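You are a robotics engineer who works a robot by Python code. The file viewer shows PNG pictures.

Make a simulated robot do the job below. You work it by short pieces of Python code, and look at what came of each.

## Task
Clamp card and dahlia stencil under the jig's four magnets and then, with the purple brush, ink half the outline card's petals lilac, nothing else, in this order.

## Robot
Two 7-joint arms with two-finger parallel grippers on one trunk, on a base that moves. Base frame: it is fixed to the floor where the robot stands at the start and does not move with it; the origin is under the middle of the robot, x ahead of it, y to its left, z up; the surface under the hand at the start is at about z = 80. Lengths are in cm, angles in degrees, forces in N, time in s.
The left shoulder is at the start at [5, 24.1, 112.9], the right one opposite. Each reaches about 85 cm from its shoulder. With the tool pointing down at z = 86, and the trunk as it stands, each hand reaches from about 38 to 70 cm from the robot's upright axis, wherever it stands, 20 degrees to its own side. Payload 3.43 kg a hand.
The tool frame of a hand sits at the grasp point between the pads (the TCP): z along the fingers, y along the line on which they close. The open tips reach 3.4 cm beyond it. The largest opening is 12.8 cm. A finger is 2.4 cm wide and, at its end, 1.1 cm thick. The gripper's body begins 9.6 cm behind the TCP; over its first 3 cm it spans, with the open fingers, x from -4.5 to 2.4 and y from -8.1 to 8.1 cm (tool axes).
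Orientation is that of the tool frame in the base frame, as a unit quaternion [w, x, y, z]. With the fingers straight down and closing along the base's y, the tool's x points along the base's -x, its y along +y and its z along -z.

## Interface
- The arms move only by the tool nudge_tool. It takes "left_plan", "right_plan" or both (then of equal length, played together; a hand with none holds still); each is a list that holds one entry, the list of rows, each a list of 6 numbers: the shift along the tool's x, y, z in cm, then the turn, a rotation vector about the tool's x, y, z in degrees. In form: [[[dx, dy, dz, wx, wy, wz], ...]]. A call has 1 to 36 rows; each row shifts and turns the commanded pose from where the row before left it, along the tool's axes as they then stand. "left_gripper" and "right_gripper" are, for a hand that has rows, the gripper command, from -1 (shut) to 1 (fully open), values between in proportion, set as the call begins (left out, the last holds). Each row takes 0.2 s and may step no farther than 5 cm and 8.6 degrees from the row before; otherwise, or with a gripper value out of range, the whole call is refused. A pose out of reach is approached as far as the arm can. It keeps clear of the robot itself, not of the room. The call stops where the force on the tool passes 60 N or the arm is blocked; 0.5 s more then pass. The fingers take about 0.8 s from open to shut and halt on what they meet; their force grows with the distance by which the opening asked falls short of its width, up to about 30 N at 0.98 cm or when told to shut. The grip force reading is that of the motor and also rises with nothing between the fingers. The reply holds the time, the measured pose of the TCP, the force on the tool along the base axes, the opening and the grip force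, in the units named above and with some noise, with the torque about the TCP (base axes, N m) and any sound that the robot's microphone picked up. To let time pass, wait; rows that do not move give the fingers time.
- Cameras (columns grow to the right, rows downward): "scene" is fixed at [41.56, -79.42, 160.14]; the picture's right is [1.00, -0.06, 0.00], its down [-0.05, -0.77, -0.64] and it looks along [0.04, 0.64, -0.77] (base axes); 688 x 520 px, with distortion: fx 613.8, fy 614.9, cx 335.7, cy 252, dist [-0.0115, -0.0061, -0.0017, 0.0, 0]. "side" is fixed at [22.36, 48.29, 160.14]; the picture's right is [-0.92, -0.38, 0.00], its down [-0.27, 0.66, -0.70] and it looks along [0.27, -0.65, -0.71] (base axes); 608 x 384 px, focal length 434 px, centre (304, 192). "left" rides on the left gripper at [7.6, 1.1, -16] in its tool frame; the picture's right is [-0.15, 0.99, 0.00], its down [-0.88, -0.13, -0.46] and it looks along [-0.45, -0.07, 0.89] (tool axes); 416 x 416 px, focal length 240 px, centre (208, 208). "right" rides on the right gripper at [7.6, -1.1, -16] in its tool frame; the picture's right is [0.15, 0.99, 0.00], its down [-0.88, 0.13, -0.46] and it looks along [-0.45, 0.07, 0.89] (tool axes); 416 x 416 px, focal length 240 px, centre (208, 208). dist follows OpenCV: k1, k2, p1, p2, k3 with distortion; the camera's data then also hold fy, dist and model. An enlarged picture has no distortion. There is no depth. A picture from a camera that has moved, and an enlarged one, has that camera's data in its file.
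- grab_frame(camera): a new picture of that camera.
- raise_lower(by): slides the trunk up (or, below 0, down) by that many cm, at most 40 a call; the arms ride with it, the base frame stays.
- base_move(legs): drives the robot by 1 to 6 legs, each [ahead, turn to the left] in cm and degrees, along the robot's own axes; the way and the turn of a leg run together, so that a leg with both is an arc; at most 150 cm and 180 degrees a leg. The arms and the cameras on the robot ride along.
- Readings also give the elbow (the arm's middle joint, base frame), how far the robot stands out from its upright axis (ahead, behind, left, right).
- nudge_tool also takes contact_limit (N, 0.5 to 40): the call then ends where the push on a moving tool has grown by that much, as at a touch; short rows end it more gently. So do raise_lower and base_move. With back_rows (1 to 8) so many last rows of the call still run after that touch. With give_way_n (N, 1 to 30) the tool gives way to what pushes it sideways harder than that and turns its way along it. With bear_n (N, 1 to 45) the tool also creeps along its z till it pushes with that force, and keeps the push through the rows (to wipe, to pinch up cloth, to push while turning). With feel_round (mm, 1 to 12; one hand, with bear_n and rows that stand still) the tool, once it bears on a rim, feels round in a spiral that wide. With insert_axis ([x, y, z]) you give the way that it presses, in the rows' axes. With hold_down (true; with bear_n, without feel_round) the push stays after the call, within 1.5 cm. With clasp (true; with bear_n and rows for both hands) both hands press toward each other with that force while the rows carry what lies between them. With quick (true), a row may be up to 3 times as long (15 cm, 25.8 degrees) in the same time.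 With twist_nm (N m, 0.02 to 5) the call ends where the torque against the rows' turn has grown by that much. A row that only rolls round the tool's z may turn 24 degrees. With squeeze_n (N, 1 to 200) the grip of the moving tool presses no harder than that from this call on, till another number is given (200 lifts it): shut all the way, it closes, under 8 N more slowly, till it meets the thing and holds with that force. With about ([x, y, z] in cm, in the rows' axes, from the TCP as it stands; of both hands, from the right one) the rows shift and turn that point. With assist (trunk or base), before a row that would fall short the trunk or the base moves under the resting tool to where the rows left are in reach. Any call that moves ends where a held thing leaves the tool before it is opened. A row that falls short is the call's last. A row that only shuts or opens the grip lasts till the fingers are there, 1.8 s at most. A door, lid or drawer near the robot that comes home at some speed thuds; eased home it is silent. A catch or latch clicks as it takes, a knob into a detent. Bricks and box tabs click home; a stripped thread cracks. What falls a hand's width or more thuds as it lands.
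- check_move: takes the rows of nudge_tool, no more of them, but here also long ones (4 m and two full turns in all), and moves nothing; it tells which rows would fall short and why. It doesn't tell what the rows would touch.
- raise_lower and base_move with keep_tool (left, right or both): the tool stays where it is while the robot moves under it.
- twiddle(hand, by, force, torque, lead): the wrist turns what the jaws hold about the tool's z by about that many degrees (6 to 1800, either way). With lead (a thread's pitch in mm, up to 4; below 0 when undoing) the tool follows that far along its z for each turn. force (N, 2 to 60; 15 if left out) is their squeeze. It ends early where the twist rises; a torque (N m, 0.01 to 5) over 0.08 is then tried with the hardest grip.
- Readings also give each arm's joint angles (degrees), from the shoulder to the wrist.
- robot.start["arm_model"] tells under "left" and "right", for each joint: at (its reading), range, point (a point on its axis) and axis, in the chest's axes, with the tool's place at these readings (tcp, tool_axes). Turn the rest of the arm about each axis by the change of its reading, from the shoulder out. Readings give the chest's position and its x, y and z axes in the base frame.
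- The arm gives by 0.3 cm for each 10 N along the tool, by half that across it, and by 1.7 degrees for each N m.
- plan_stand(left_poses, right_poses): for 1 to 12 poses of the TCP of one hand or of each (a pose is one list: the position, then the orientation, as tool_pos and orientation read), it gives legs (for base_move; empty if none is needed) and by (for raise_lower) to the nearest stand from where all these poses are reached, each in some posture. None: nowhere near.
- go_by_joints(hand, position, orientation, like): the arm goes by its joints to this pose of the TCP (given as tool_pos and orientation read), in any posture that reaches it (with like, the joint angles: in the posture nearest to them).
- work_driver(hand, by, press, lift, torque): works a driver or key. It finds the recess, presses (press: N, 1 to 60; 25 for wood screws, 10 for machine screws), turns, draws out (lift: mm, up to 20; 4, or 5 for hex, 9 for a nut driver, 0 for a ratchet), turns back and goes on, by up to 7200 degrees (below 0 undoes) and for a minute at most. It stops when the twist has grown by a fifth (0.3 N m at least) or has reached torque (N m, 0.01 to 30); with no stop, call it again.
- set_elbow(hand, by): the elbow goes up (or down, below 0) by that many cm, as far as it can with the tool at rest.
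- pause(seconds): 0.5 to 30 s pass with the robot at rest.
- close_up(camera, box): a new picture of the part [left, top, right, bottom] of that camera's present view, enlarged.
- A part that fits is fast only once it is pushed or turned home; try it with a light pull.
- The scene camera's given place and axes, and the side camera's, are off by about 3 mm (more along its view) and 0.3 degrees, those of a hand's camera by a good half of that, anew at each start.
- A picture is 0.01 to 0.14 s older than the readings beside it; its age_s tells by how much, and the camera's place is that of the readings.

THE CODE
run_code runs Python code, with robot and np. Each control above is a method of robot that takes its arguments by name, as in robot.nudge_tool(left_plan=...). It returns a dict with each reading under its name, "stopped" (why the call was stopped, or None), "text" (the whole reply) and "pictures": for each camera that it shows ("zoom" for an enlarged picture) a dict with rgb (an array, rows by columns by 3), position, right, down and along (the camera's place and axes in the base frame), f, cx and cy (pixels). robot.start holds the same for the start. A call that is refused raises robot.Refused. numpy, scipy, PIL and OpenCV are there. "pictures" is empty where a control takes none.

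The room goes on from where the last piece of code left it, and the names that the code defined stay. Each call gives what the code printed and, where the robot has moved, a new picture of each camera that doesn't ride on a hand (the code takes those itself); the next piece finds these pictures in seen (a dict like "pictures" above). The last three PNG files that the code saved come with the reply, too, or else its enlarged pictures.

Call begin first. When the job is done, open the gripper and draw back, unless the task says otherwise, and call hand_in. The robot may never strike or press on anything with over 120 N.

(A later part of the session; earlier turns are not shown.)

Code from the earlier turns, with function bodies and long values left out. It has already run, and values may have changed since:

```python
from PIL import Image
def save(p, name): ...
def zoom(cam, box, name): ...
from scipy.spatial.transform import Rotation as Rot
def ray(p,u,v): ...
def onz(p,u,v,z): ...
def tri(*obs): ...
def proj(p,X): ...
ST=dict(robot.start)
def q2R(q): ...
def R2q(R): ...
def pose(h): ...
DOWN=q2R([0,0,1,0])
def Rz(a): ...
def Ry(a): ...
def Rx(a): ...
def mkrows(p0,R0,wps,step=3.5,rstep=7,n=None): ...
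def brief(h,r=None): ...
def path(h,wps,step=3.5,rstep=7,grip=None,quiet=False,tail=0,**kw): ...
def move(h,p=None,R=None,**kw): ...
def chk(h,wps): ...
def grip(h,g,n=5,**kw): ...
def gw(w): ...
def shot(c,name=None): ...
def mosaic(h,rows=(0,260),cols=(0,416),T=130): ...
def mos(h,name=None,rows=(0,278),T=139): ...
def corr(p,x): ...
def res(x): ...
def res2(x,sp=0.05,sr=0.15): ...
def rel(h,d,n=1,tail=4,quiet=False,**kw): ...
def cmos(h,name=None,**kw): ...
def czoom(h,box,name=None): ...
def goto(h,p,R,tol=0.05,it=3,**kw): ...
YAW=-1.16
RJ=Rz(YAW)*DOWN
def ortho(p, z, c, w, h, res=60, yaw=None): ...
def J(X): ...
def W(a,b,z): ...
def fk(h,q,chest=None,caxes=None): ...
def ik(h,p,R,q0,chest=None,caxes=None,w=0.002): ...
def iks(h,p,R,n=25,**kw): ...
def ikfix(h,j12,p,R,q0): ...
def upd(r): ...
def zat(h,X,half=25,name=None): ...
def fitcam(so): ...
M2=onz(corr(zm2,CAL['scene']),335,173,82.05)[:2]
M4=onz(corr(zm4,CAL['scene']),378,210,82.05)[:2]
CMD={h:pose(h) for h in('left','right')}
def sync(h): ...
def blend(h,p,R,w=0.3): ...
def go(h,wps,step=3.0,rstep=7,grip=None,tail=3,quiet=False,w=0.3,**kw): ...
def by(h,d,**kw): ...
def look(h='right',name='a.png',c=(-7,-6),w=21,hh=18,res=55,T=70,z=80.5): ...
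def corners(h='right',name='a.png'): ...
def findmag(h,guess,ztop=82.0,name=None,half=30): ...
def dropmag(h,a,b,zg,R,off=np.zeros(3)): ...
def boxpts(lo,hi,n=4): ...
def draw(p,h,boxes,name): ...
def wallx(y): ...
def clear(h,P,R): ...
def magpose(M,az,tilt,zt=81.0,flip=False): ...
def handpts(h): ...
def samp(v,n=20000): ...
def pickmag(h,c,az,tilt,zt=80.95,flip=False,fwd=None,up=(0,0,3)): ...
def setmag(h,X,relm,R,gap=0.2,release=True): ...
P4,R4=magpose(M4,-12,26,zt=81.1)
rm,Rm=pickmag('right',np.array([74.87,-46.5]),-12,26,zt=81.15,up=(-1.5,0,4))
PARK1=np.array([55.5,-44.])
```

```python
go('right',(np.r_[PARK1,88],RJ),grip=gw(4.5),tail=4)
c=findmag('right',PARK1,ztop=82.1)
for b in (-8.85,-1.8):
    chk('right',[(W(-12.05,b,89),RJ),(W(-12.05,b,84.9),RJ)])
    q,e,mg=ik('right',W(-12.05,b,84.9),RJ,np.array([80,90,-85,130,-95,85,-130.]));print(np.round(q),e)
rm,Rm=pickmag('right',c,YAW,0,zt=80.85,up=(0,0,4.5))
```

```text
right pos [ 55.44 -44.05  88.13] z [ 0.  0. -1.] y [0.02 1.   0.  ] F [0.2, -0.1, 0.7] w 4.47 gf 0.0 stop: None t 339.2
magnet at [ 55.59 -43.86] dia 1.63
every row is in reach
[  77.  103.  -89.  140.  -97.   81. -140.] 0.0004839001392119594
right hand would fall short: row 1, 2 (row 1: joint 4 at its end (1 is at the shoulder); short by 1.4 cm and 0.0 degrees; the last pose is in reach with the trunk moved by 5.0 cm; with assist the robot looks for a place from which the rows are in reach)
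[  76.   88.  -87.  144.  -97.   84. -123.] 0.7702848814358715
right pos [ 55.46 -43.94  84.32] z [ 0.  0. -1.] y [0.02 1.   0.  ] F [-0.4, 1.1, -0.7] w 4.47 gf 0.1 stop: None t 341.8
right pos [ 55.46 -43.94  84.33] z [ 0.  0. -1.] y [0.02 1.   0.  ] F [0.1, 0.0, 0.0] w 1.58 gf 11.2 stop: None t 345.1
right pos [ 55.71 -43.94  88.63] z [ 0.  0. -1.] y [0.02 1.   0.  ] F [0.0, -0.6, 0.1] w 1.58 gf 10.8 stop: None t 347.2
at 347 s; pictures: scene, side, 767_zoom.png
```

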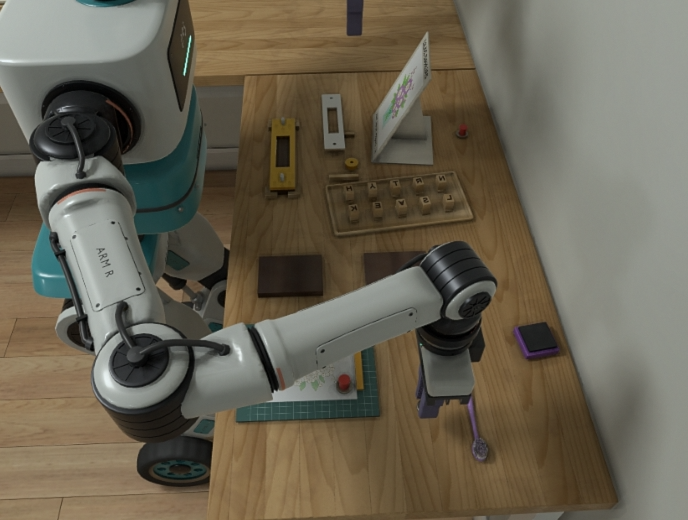

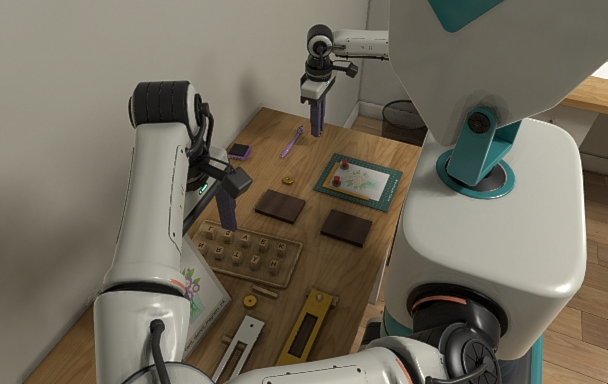

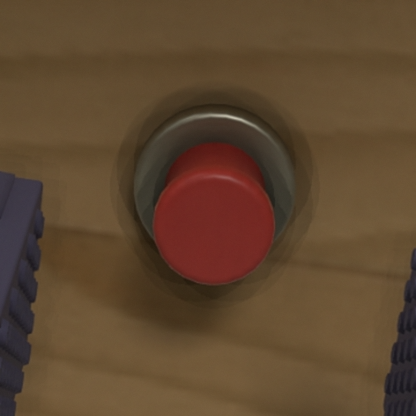

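```python
setmag('right',W(-12.05,-8.85,80.5),rm,Rm)
print(ST['right_joint angles'])
go('right',(W(-4,-5.3,90),RJ),grip=1,squeeze_n=200,tail=4)
m=look(T=139)
P2,R2=magpose(M2,-80,45,flip=True,zt=81.5); P2=P2+Rz(-80).apply([0.25,0,0])
def pathclear(h,wps):
    p0,R0=CMD[h]
    for p1,R1 in wps:
        rv=(R0.inv()*R1).as_rotvec()
        c=np.array([clear(h,p0+(np.array(p1)-p0)*s,R0*Rot.from_rotvec(rv*s)) for s in np.linspace(0,1,15)])
        print(np.array(p1),'sign %.1f wall %.1f'%tuple(c.min(0))); p0,R0=np.array(p1),R1
WP2=[(np.array([50,28,106.]),Rz(100)*DOWN),(np.array([56,32,100.]),R2),(P2+[-1,13,12],R2),(P2+[-0.3,6,5],R2),(P2+[0,1,2.5],R2),(P2,R2)]
pathclear('left',WP2); chk('left',WP2)
```

```text
right pos [ 34.68 -37.99  88.21] z [ 0.  0. -1.] y [0.02 1.   0.  ] F [-0.7, 0.4, -1.3] w 1.58 gf 10.9 stop: None t 349.7
right pos [ 34.7  -37.91  85.54] z [ 0.  0. -1.] y [0.02 1.   0.  ] F [0.1, 0.0, -0.5] w 1.58 gf 11.0 stop: None t 351.4
right pos [ 34.78 -37.93  85.04] z [ 0.  0. -1.] y [0.02 1.   0.  ] F [-0.3, -0.1, -1.1] w 1.58 gf 11.2 stop: None t 353.3
[0.31, 0.23, -0.35]
right pos [ 34.78 -37.93  85.04] z [ 0.  0. -1.] y [0.02 1.   0.  ] F [0.1, -0.6, -0.4] w 2.7 gf 0.1 stop: None t 355.1
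[77.1, 103.5, -81.5, 141.3, -91.4, 85.2, -140.8]
right pos [ 43.09 -34.74  89.95] z [ 0.  0. -1.] y [0.02 1.   0.  ] F [-0.2, 0.1, 0.2] w 12.75 gf 0.1 stop: None t 358.7
[ 50.  28. 106.] sign 12.2 wall 23.0
[ 56.  32. 100.] sign 7.2 wall 18.7
[71.69 31.44 95.9 ] sign 4.1 wall 3.0
[72.39 24.44 88.9 ] sign 4.8 wall 2.2
[72.69 19.44 86.4 ] sign 1.5 wall 1.8
[72.69 18.44 83.9 ] sign 1.4 wall 1.8
every row is in reach
at 359 s; pictures: scene, side, a.png
```

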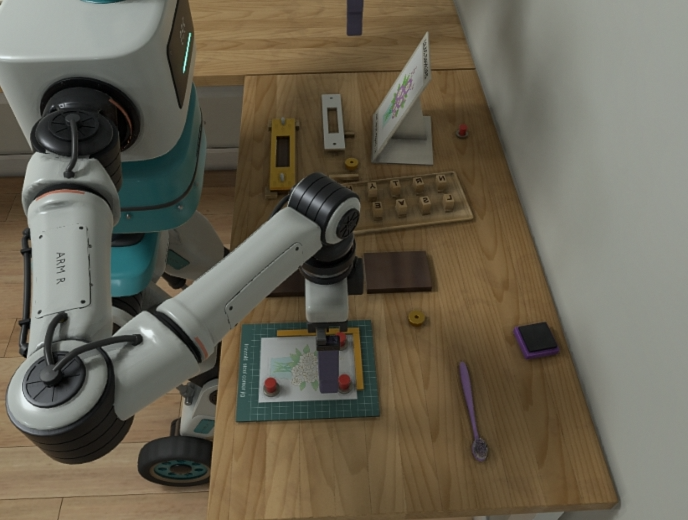

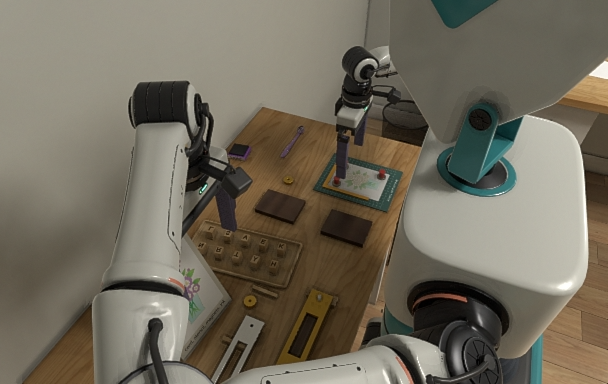

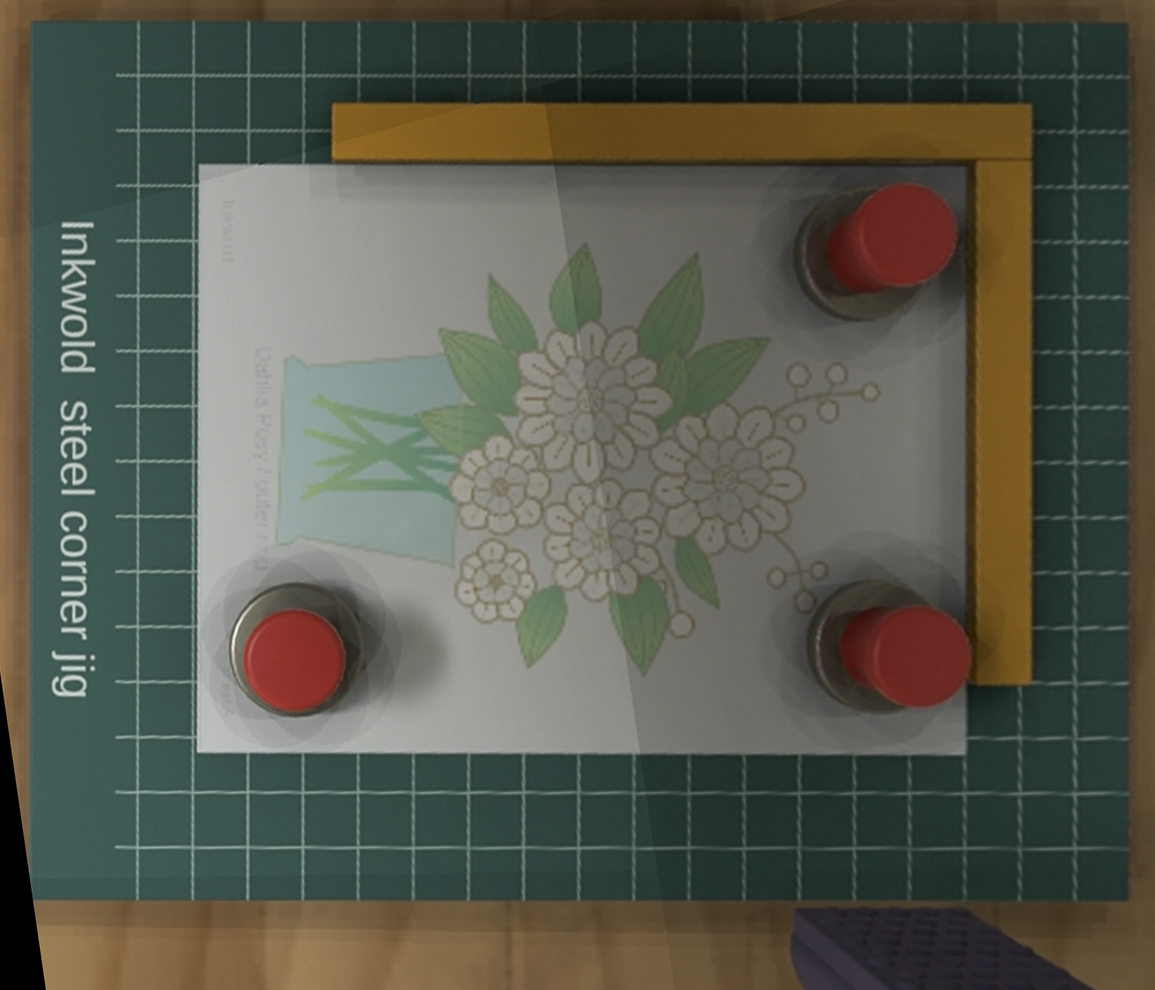

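```python
P2,R2=magpose(M2,-79,50,flip=True,zt=81.58); P2=P2+Rz(-79).apply([0.15,0,0])
WP2=[(np.array([50,28,106.]),Rz(101)*DOWN),(np.array([56,32,99.]),R2),(P2+[-1,13,10],R2),(P2+[-0.3,6,4],R2),(P2+[0,2,2],R2),(P2,R2)]
pathclear('left',WP2); chk('left',WP2)
go('left',WP2[:2],grip=gw(4.5))
go('left',WP2[2:4],step=1.5,contact_limit=6)
print(ST['left_joint angles'],ST['left_elbow'])
c2=findmag('left',M2,ztop=82.1,name='b.png'); print(M2)
czoom('scene',[360,0,560,160],'a.png')
```

```text
[ 50.  28. 106.] sign 12.2 wall 23.0
[56. 32. 99.] sign 6.9 wall 18.9
[71.61 31.69 93.77] sign 4.1 wall 3.3
[72.31 24.69 87.77] sign 4.5 wall 2.5
[72.61 20.69 85.77] sign 2.5 wall 2.1
[72.61 18.69 83.77] sign 2.3 wall 2.1
every row is in reach
left pos [56.03 32.09 98.92] z [ 0.14 -0.75 -0.64] y [-0.98 -0.19  0.  ] F [0.1, -0.5, -0.4] w 4.54 gf 0.1 stop: None t 364.0
left pos [72.39 24.55 87.83] z [ 0.14 -0.75 -0.65] y [-0.98 -0.19 -0.  ] F [-0.4, 0.4, 0.5] w 4.54 gf 0.1 stop: None t 375.1
[84.9, 40.3, -104.2, 45.5, -28.1, 68.7, -92.2] [40.14, 42.74, 110.56]
magnet at [72.9  16.55] dia 1.66
[73.01 16.67]
at 375 s; pictures: scene, side, b.png, a.png
```

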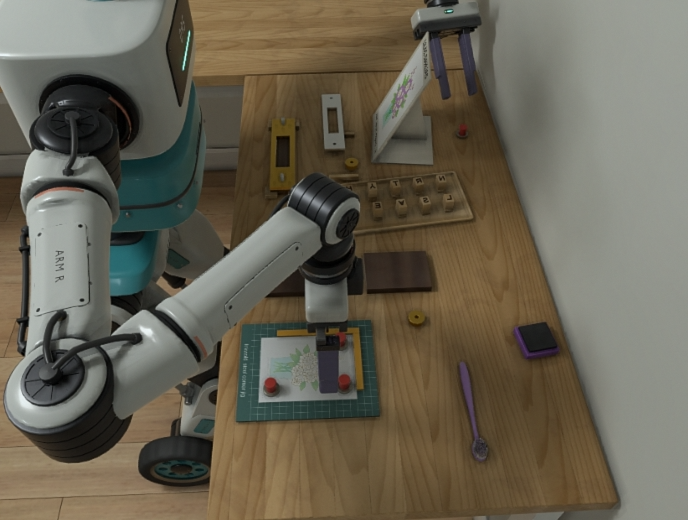

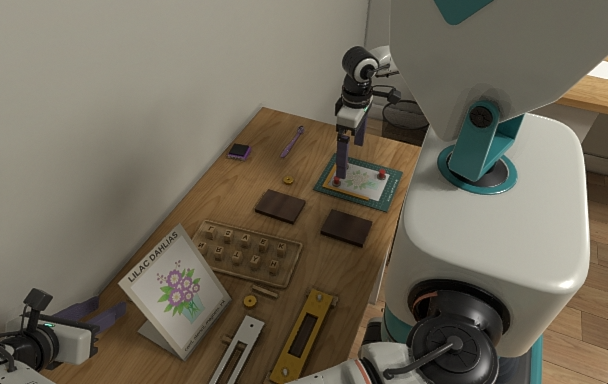

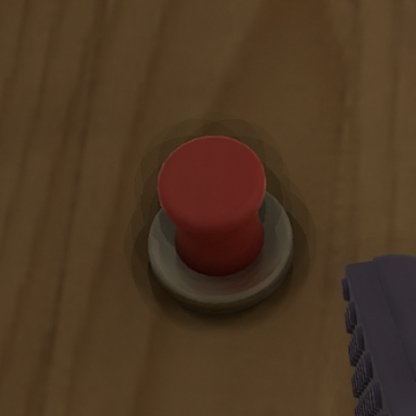

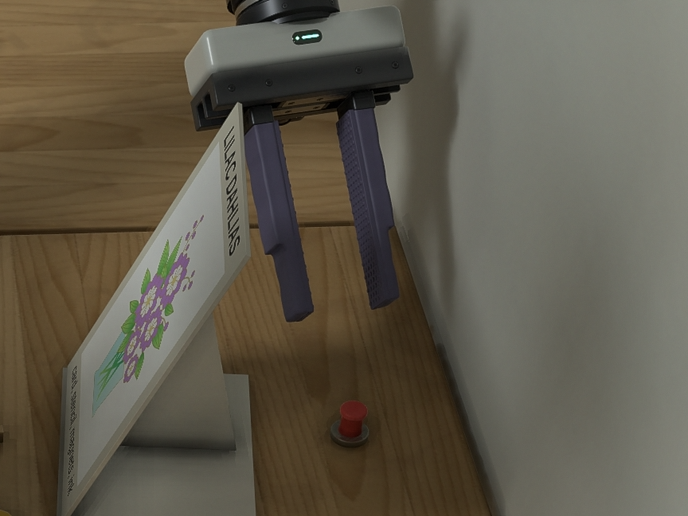

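```python
c2=np.array([72.95,16.6])
P2,R2=magpose(c2,-79,50,flip=True,zt=81.58); P2=P2+Rz(-79).apply([0.15,0,0])
r=go('left',(P2+[0,2,2],R2),step=0.6,contact_limit=4)
czoom('scene',[360,0,560,160],'a.png')
if not r['stopped']:
    r=go('left',(P2,R2),step=0.35,contact_limit=4,tail=4)
czoom('scene',[400,50,520,150],'b.png')
czoom('left',[148,120,268,240],'c.png')
```

```text
left pos [72.61 20.72 85.8 ] z [ 0.14 -0.76 -0.64] y [-0.98 -0.19  0.  ] F [0.0, 0.2, -0.2] w 4.54 gf 0.1 stop: None t 377.6
left pos [72.57 18.75 83.8 ] z [ 0.14 -0.76 -0.64] y [-0.98 -0.19  0.  ] F [0.5, -0.5, 0.6] w 4.54 gf 0.1 stop: None t 380.4
at 380 s; pictures: scene, side, a.png, b.png, c.png
```

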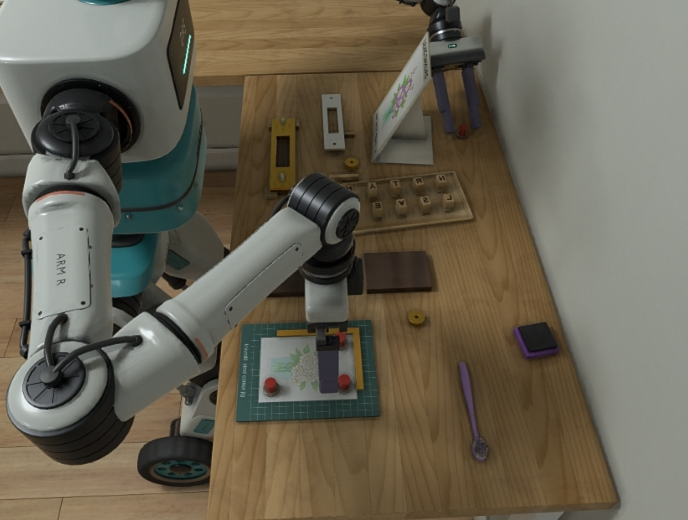

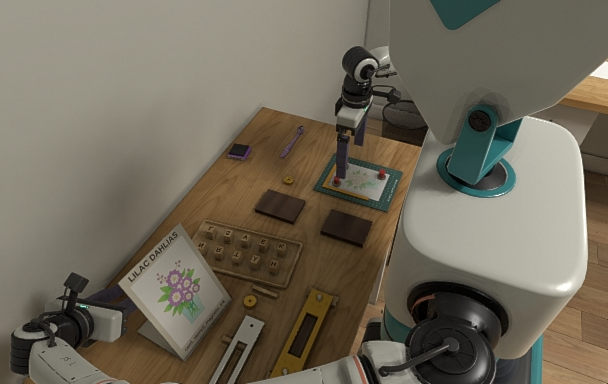

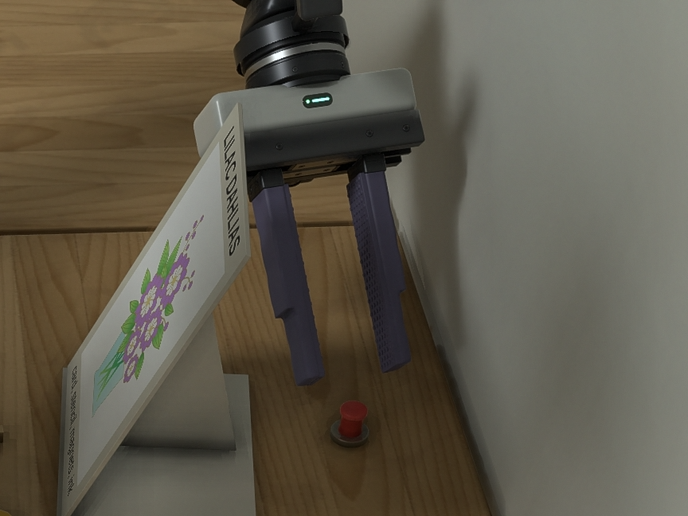

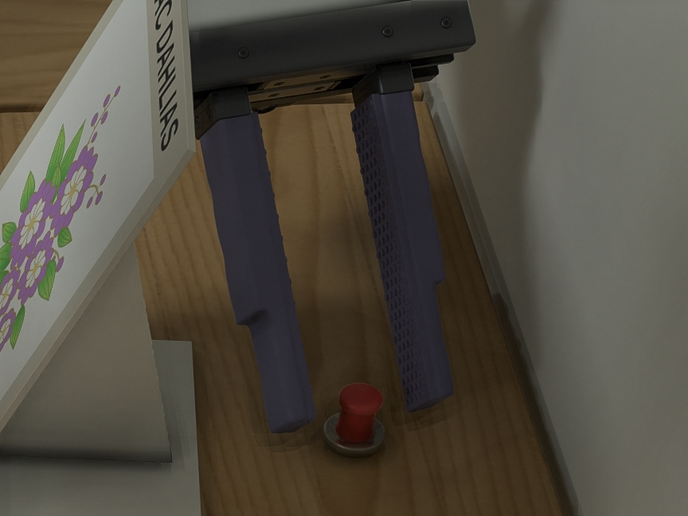

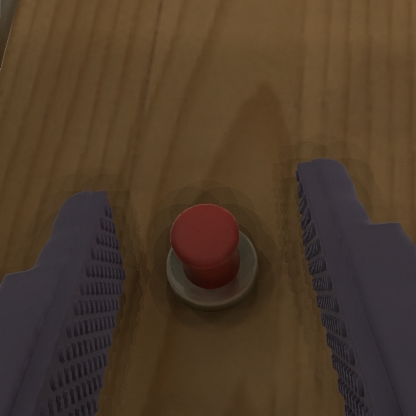

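```python
P,R=CMD['left']
grip('left',-1,n=7,squeeze_n=12)
rmL=R.inv().apply(np.r_[c2,80.0]-P); rmL[1]=0; RmL=R
go('left',[(P+[0,0.6,1.2],R),(P+[0,2,2],R),(P+[-0.3,6,4],R)],step=0.6)
czoom('left',[148,120,268,240],'c.png')
PARK2=np.array([66.,-21.])
Rp=Rz(35)*RmL
Pp=np.r_[PARK2,80.08]-Rp.apply(rmL)
WP3=[(P+[-1,13,10],R),(np.array([54,32,100.]),R),(np.array([48,10,100.]),Rz(20)*R),(np.array([56,-12,94.]),Rp),(Pp+[0,0,4],Rp),(Pp,Rp)]
pathclear('left',WP3); chk('left',WP3)
```

```text
left pos [72.57 18.76 83.81] z [ 0.14 -0.76 -0.64] y [-0.98 -0.19  0.  ] F [-0.1, 0.7, 0.5] w 1.56 gf 11.1 stop: None t 383.6
left pos [72.32 24.76 87.89] z [ 0.14 -0.75 -0.64] y [-0.98 -0.19  0.  ] F [-0.5, 0.5, 1.0] w 1.56 gf 11.4 stop: None t 387.1
[71.56 31.66 93.78] sign 4.5 wall 2.5
[ 54.  32. 100.] sign 4.0 wall 3.4
[ 48.  10. 100.] sign 7.1 wall 20.9
[ 56. -12.  94.] sign 7.3 wall 18.5
[ 64.5  -19.54  87.86] sign 12.2 wall 9.8
[ 64.5  -19.54  83.86] sign 14.3 wall 9.8
every row is in reach
at 387 s; pictures: scene, side, c.png
```

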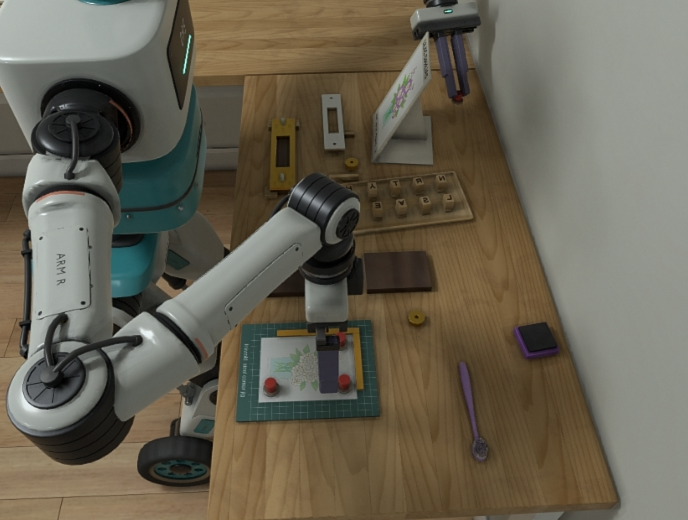

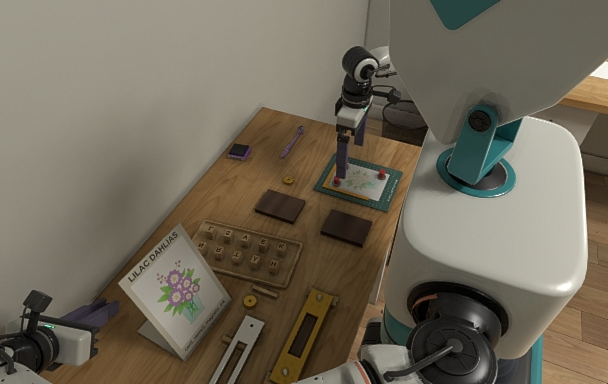

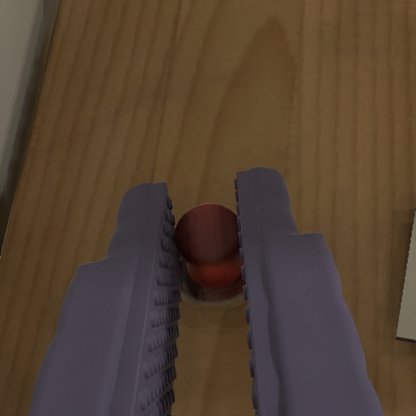

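```python
go('left',WP3[:2],step=2)
go('left',WP3[2:5],step=2.5,rstep=5)
print(ST['left_joint angles'],ST['left_elbow'])
czoom('left',[148,120,268,240],'c.png')
setmag('left',np.r_[PARK2,80.0],rmL,Rp,gap=0.1)
zat('scene',np.r_[PARK2,82],half=35,name='a.png')
```

```text
left pos [53.95 32.03 99.96] z [ 0.15 -0.75 -0.64] y [-0.98 -0.19  0.  ] F [-0.1, -1.2, 0.4] w 1.56 gf 11.7 stop: None t 390.8
left pos [ 64.47 -19.57  87.67] z [ 0.55 -0.53 -0.64] y [-0.69 -0.72 -0.  ] F [0.0, 0.1, 0.3] w 1.56 gf 11.2 stop: None t 396.7
[88.3, -1.4, -105.9, 81.3, -135.7, 41.5, 65.6] [46.37, 21.53, 111.29]
left pos [ 64.53 -19.53  87.1 ] z [ 0.55 -0.53 -0.64] y [-0.7  -0.72 -0.  ] F [0.7, 0.2, 1.3] w 1.56 gf 10.8 stop: None t 397.6
left pos [ 64.62 -19.51  84.48] z [ 0.55 -0.53 -0.64] y [-0.7  -0.72 -0.  ] F [-0.6, -0.2, 0.3] w 1.56 gf 11.1 stop: None t 399.3
left pos [ 64.47 -19.55  83.97] z [ 0.55 -0.54 -0.64] y [-0.7  -0.72  0.  ] F [-0.4, 0.8, 2.5] w 1.56 gf 11.4 stop: None t 401.2
[0.03, 0.19, 1.64]
left pos [ 64.52 -19.58  83.94] z [ 0.55 -0.54 -0.64] y [-0.7  -0.72  0.  ] F [0.6, -0.7, 0.9] w 2.69 gf 0.0 stop: None t 403.0
at 405 s; pictures: scene, side, c.png, a.png
```

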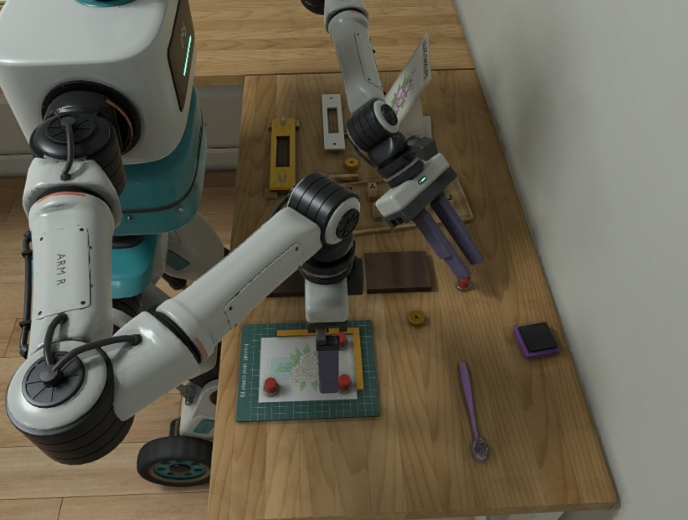

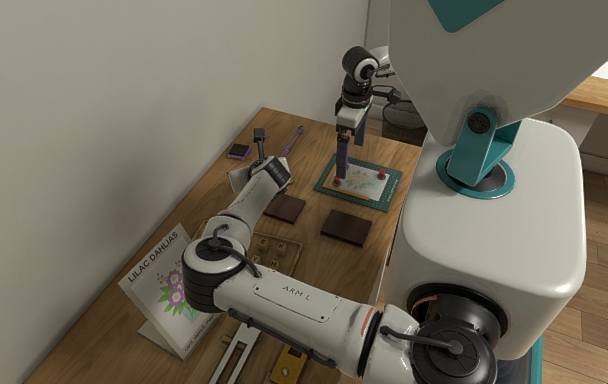

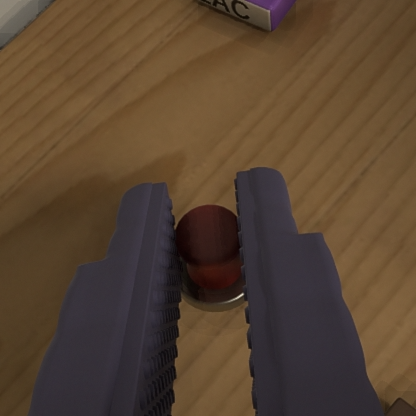

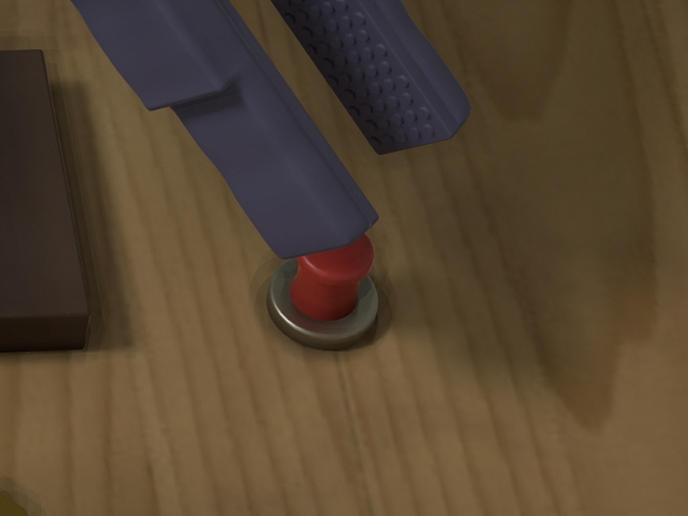

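```python
WP=[(np.array([56,-12,95.]),Rp),(np.array([48,8,101.]),Rz(15)*RmL),(np.array([46,16,107.]),Rz(90)*DOWN)]
pathclear('left',WP); chk('left',WP)
go('left',WP,step=2.5,rstep=6)
print(ST['left_joint angles'],ST['left_elbow'])
P,R=magpose(PARK2,YAW,-10,zt=80.9)
go('right',[(W(0,-5,91),RJ),(P+[0,0,4],R)],grip=gw(4.5),tail=4)
c=findmag('right',PARK2,ztop=82.1)
rm,Rm=pickmag('right',c,YAW,-10,zt=80.95,up=(0,0,4.5))
chk('right',[(W(-12.05,-1.8,85)-Rm.apply(rm),Rm),(W(-12.05,-1.8,80.7)-Rm.apply(rm),Rm)])
```

```text
[ 56. -12.  95.] sign 12.3 wall 9.9
[ 48.   8. 101.] sign 8.5 wall 18.5
[ 46.  16. 107.] sign 9.3 wall 27.0
every row is in reach
left pos [ 46.04  16.14 107.02] z [ 0.  0. -1.] y [-1.   -0.01  0.  ] F [0.2, 0.2, -0.8] w 2.69 gf 0.0 stop: None t 410.6
[132.0, 41.7, -103.8, 113.6, -56.0, 91.9, -21.1] [33.53, 43.18, 128.68]
right pos [ 66.52 -21.11  88.48] z [-0.18  0.   -0.98] y [ 0.02  1.   -0.  ] F [-0.3, -0.8, -0.1] w 4.5 gf 0.0 stop: None t 413.5
magnet at [ 65.88 -21.  ] dia 1.64
right pos [ 66.33 -20.99  84.21] z [-0.18  0.   -0.98] y [ 0.02  1.   -0.  ] F [-0.4, 1.4, -0.8] w 4.5 gf 0.1 stop: None t 416.1
right pos [ 66.33 -21.    84.23] z [-0.18  0.   -0.98] y [0.02 1.   0.  ] F [-0.6, 0.4, 0.6] w 1.58 gf 11.9 stop: None t 419.5
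right pos [ 66.56 -21.03  88.69] z [-0.18  0.   -0.98] y [0.02 1.   0.  ] F [0.3, -0.2, 0.6] w 1.58 gf 11.2 stop: None t 421.6
every row is in reach
at 422 s; pictures: scene, side, 824_zoom.png
```

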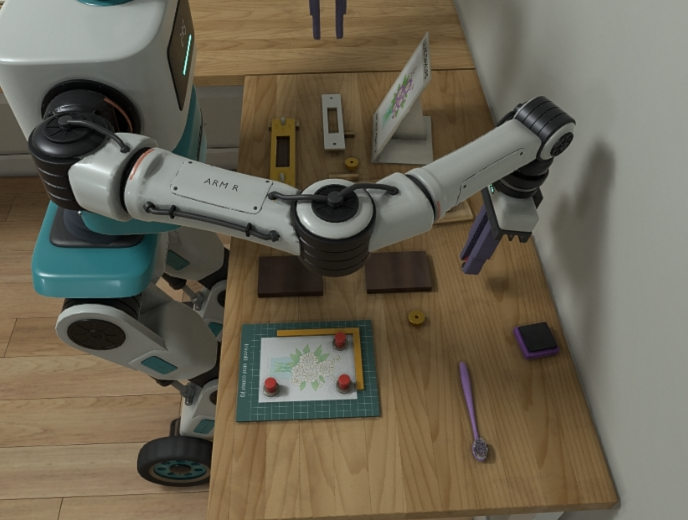

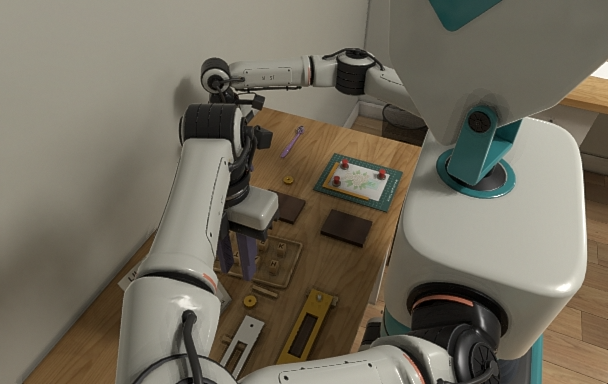

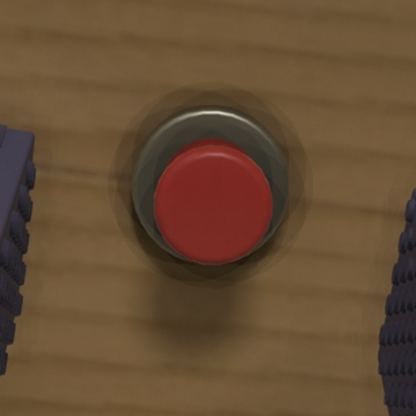

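```python
go('right',([42,-27,89.3],Rm))
setmag('right',W(-12.05,-1.8,80.5),rm,Rm)
go('right',[(W(-10,-3,90.5),Rm),(W(-4,-5.3,89),RJ)],grip=1,squeeze_n=200,tail=4)
clamped=look(c=(-6.5,-5),w=17,hh=13,res=75)
corners(name='b.png')
```

```text
right pos [ 41.87 -26.98  89.38] z [-0.18  0.   -0.98] y [0.02 1.   0.  ] F [1.1, -0.1, -0.3] w 1.58 gf 11.4 stop: None t 424.1
right pos [ 35.24 -30.86  88.11] z [-0.18  0.   -0.98] y [0.02 1.   0.  ] F [-0.7, 0.1, 0.0] w 1.58 gf 12.2 stop: None t 425.6
right pos [ 35.55 -30.8   85.61] z [-0.18  0.   -0.98] y [0.02 1.   0.  ] F [0.0, -0.1, 0.1] w 1.58 gf 11.4 stop: None t 427.3
right pos [ 35.57 -31.04  84.92] z [-0.17  0.   -0.99] y [ 0.02  1.   -0.  ] F [-0.1, 0.0, 0.4] w 1.58 gf 11.7 stop: None t 429.2
[0.16, -0.14, 0.06]
right pos [ 35.56 -31.04  84.92] z [-0.17  0.   -0.99] y [ 0.02  1.   -0.  ] F [-0.8, -0.1, -0.5] w 2.69 gf 0.0 stop: None t 431.0
right pos [ 42.98 -34.59  89.15] z [-0. -0. -1.] y [ 0.02  1.   -0.  ] F [0.0, -0.8, -0.2] w 12.8 gf 0.1 stop: None t 434.8
at 435 s; pictures: scene, side, a.png, b.png
```

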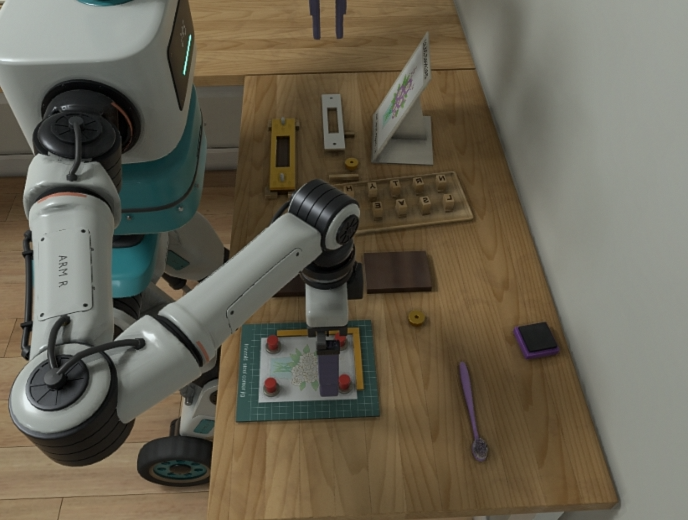

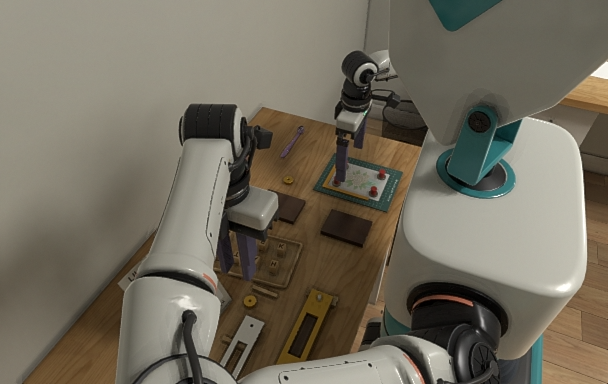

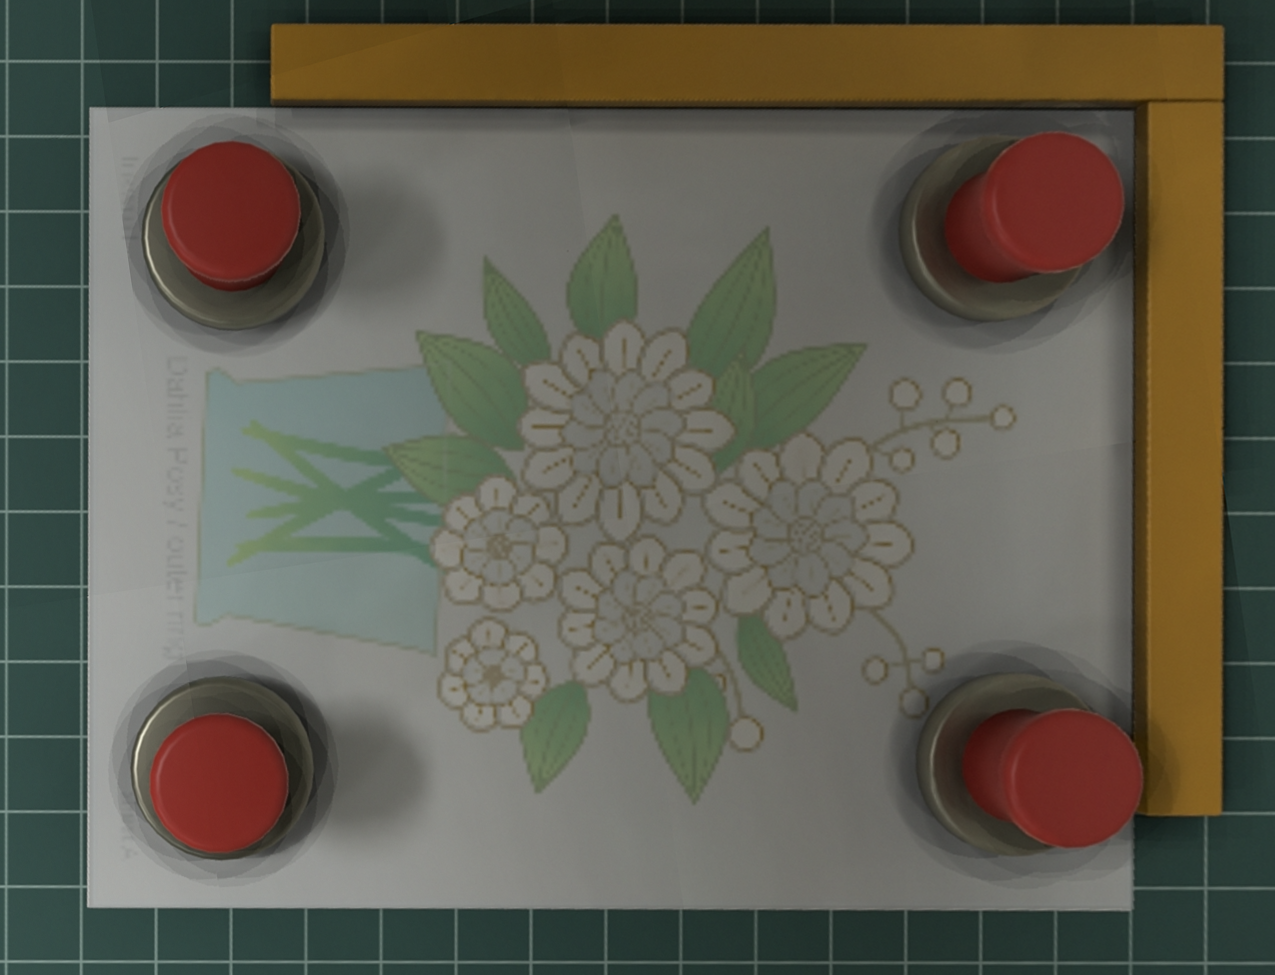

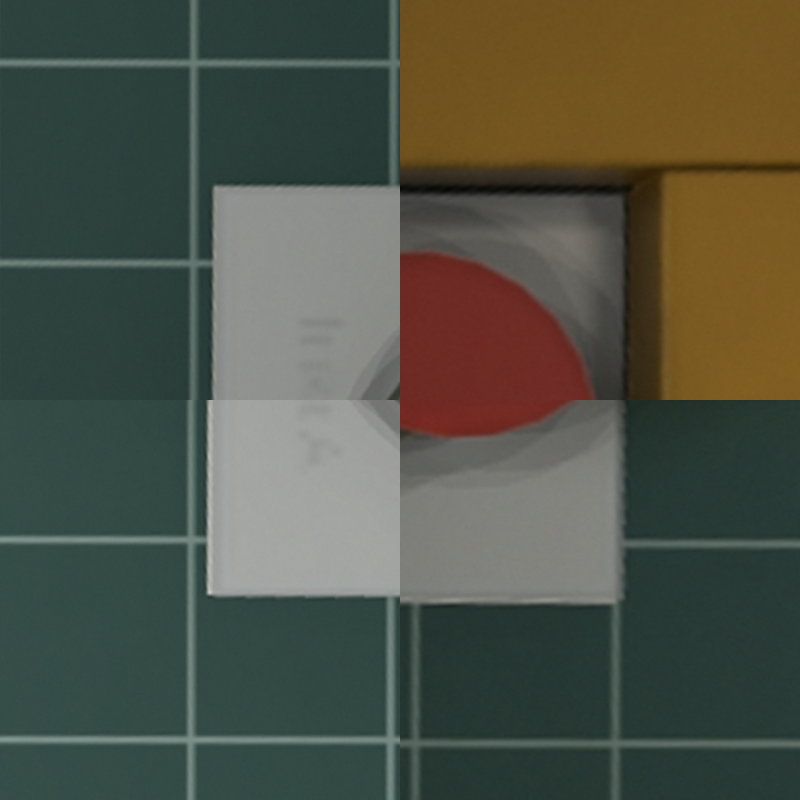

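```python
go('right',[(W(-4,-5.3,92),RJ),([66,-42,89],RJ)],tail=4)
B1=cmos('right',rows=(0,280),T=70)
Image.fromarray(ortho(B1,80.7,[63,-42.5],20,8,res=60,yaw=-90)).save('a.png')
Rv=Ry(-38)*RJ
chk('right',[([60,-42,90],Rv)])
go('right',([60,-42,90],Rv),tail=4)
B2=cmos('right','b.png',rows=(0,280),T=93)
print(B2['position'],B2['along'])
```

```text
right pos [ 66.08 -41.89  89.06] z [-0. -0. -1.] y [ 0.02  1.   -0.  ] F [-0.2, 0.2, 0.6] w 12.8 gf 0.0 stop: None t 437.7
every row is in reach
right pos [ 60.03 -42.12  89.99] z [ 0.61  0.01 -0.79] y [0.01 1.   0.02] F [0.8, 0.0, 0.0] w 12.8 gf 0.0 stop: None t 439.8
[ 44.3  -42.94  97.89] [ 0.9   0.06 -0.42]
at 440 s; pictures: scene, side, a.png, b.png
```

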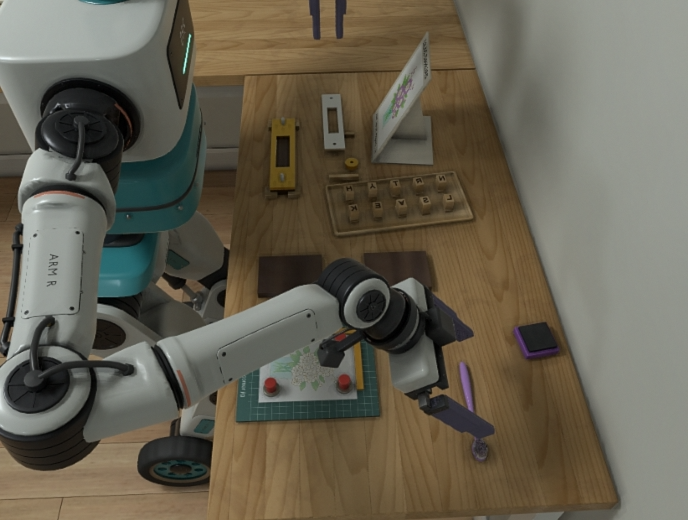

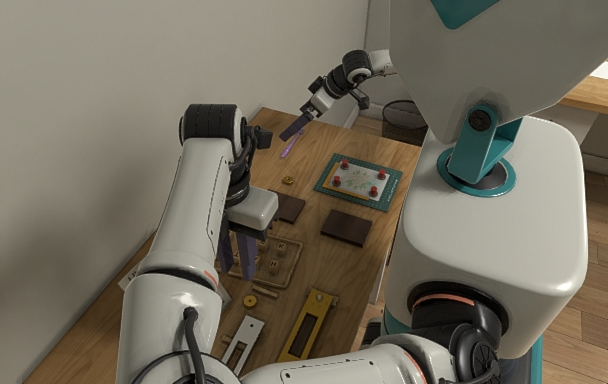

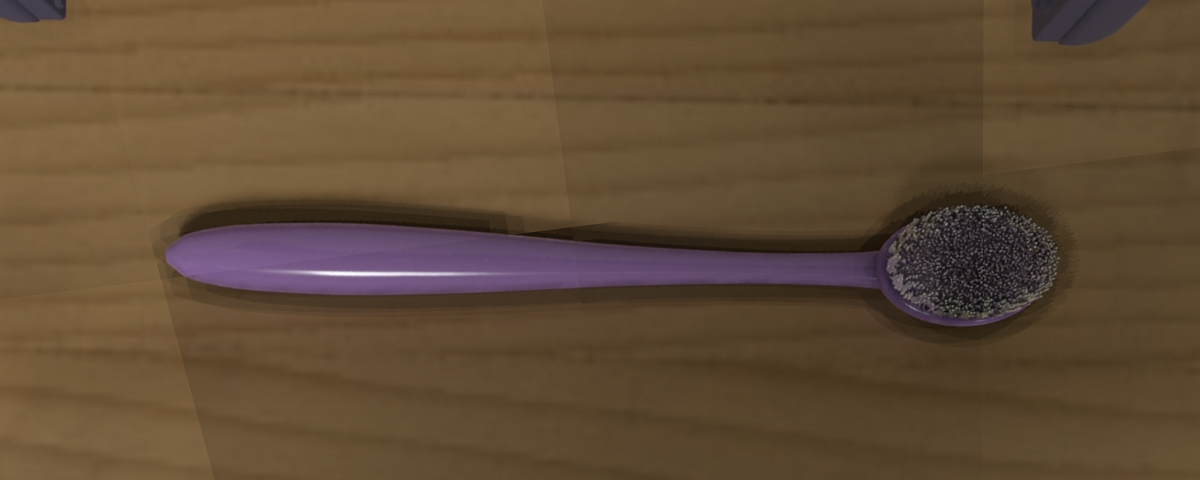

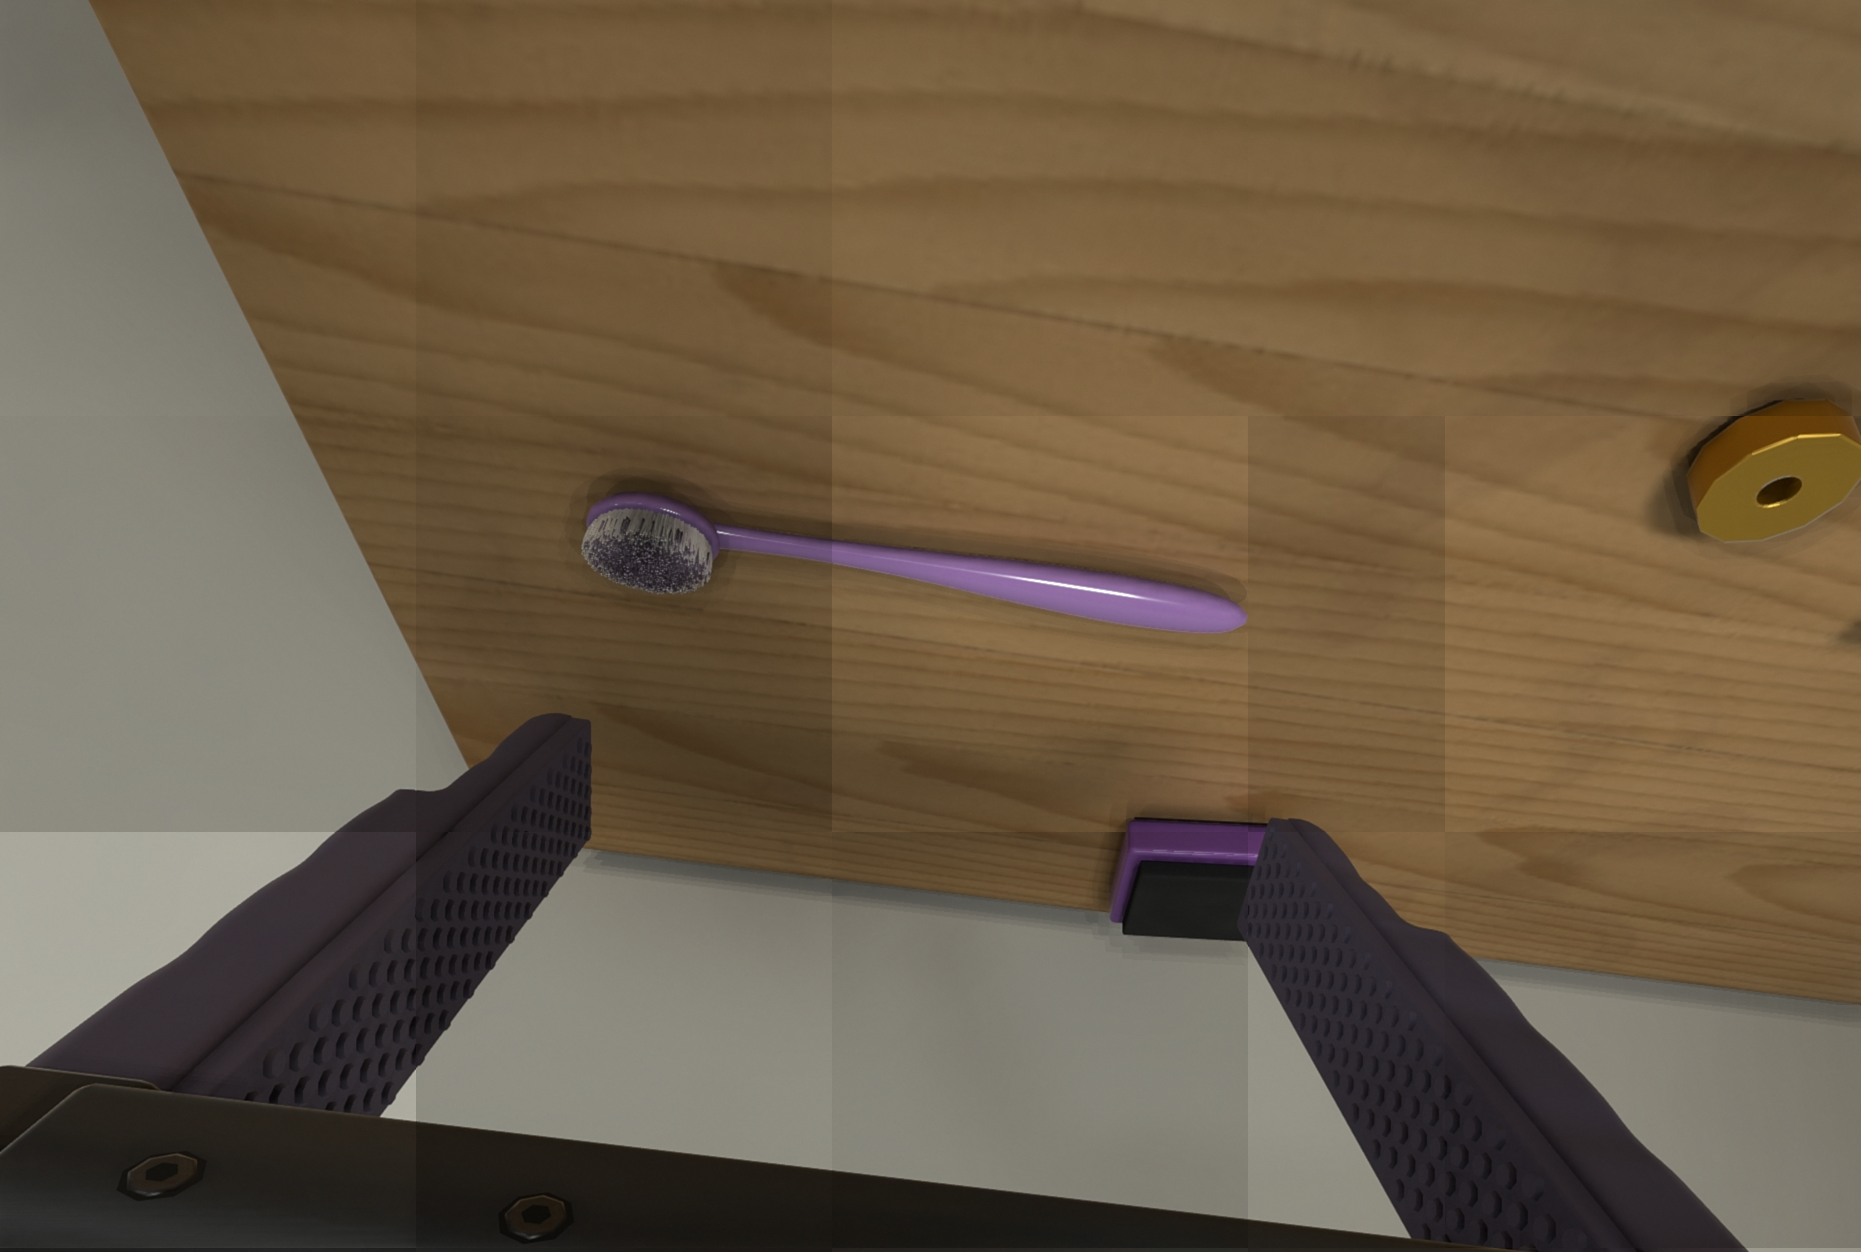

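```python
def o2px(p,z,c,w,h,res,yaw,u,v):
    a=Rz(yaw); X=np.array([c[0],c[1],z])+a.apply([(u-w*res/2)/res,-(v-h*res/2)/res,0]); return proj(p,X)
for n,a,b in [('tail',(166,258),(1246,618)),('neck',(878,270),(718,538)),('bristle top',(975,260),(648,564)),('mid',(520,263),(970,572))]:
    print(n,tri((B1,*o2px(B1,80.7,[63,-42.5],20,8,60,-90,*a)),(B2,*b)))
zp=czoom('scene',[505,312,569,360],'b.png')
go('right',([58,-36,94],Rz(-60)*DOWN))
go('right',([60,-38,94],Rz(-150)*DOWN))
go('right',([68,-33,92],Rz(-150)*Ry(15)*DOWN),tail=4)
print(ST['right_joint angles'],clear('right',*CMD['right']))
zq=zat('right',[75,-32.2,81.5],half=45,name='a.png')
```

```text
tail (array([ 62.72, -35.19,  80.56]), [0.03, 0.03])
neck (array([ 62.55, -47.18,  80.4 ]), [0.01, 0.01])
bristle top (array([ 62.55, -48.55,  81.4 ]), [0.03, 0.03])
mid (array([ 62.69, -41.34,  80.31]), [0.2, 0.2])
right pos [ 58.1  -35.99  93.91] z [-0. -0. -1.] y [ 0.86  0.5  -0.  ] F [0.0, 0.0, -1.2] w 12.8 gf 0.0 stop: None t 442.5
right pos [ 60.01 -38.01  93.82] z [-0.  0. -1.] y [ 0.5  -0.87 -0.  ] F [-0.7, -0.8, -0.3] w 12.8 gf 0.1 stop: None t 445.8
right pos [ 67.92 -33.25  92.03] z [ 0.22  0.13 -0.97] y [ 0.5  -0.87 -0.  ] F [0.4, -1.3, 1.0] w 12.8 gf 0.1 stop: None t 447.5
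[80.6, 52.8, -72.0, 80.6, -96.4, 84.3, -3.7] (np.float64(35.77320541643429), np.float64(6.224988523368225))
at 448 s; pictures: scene, side, b.png, a.png
```

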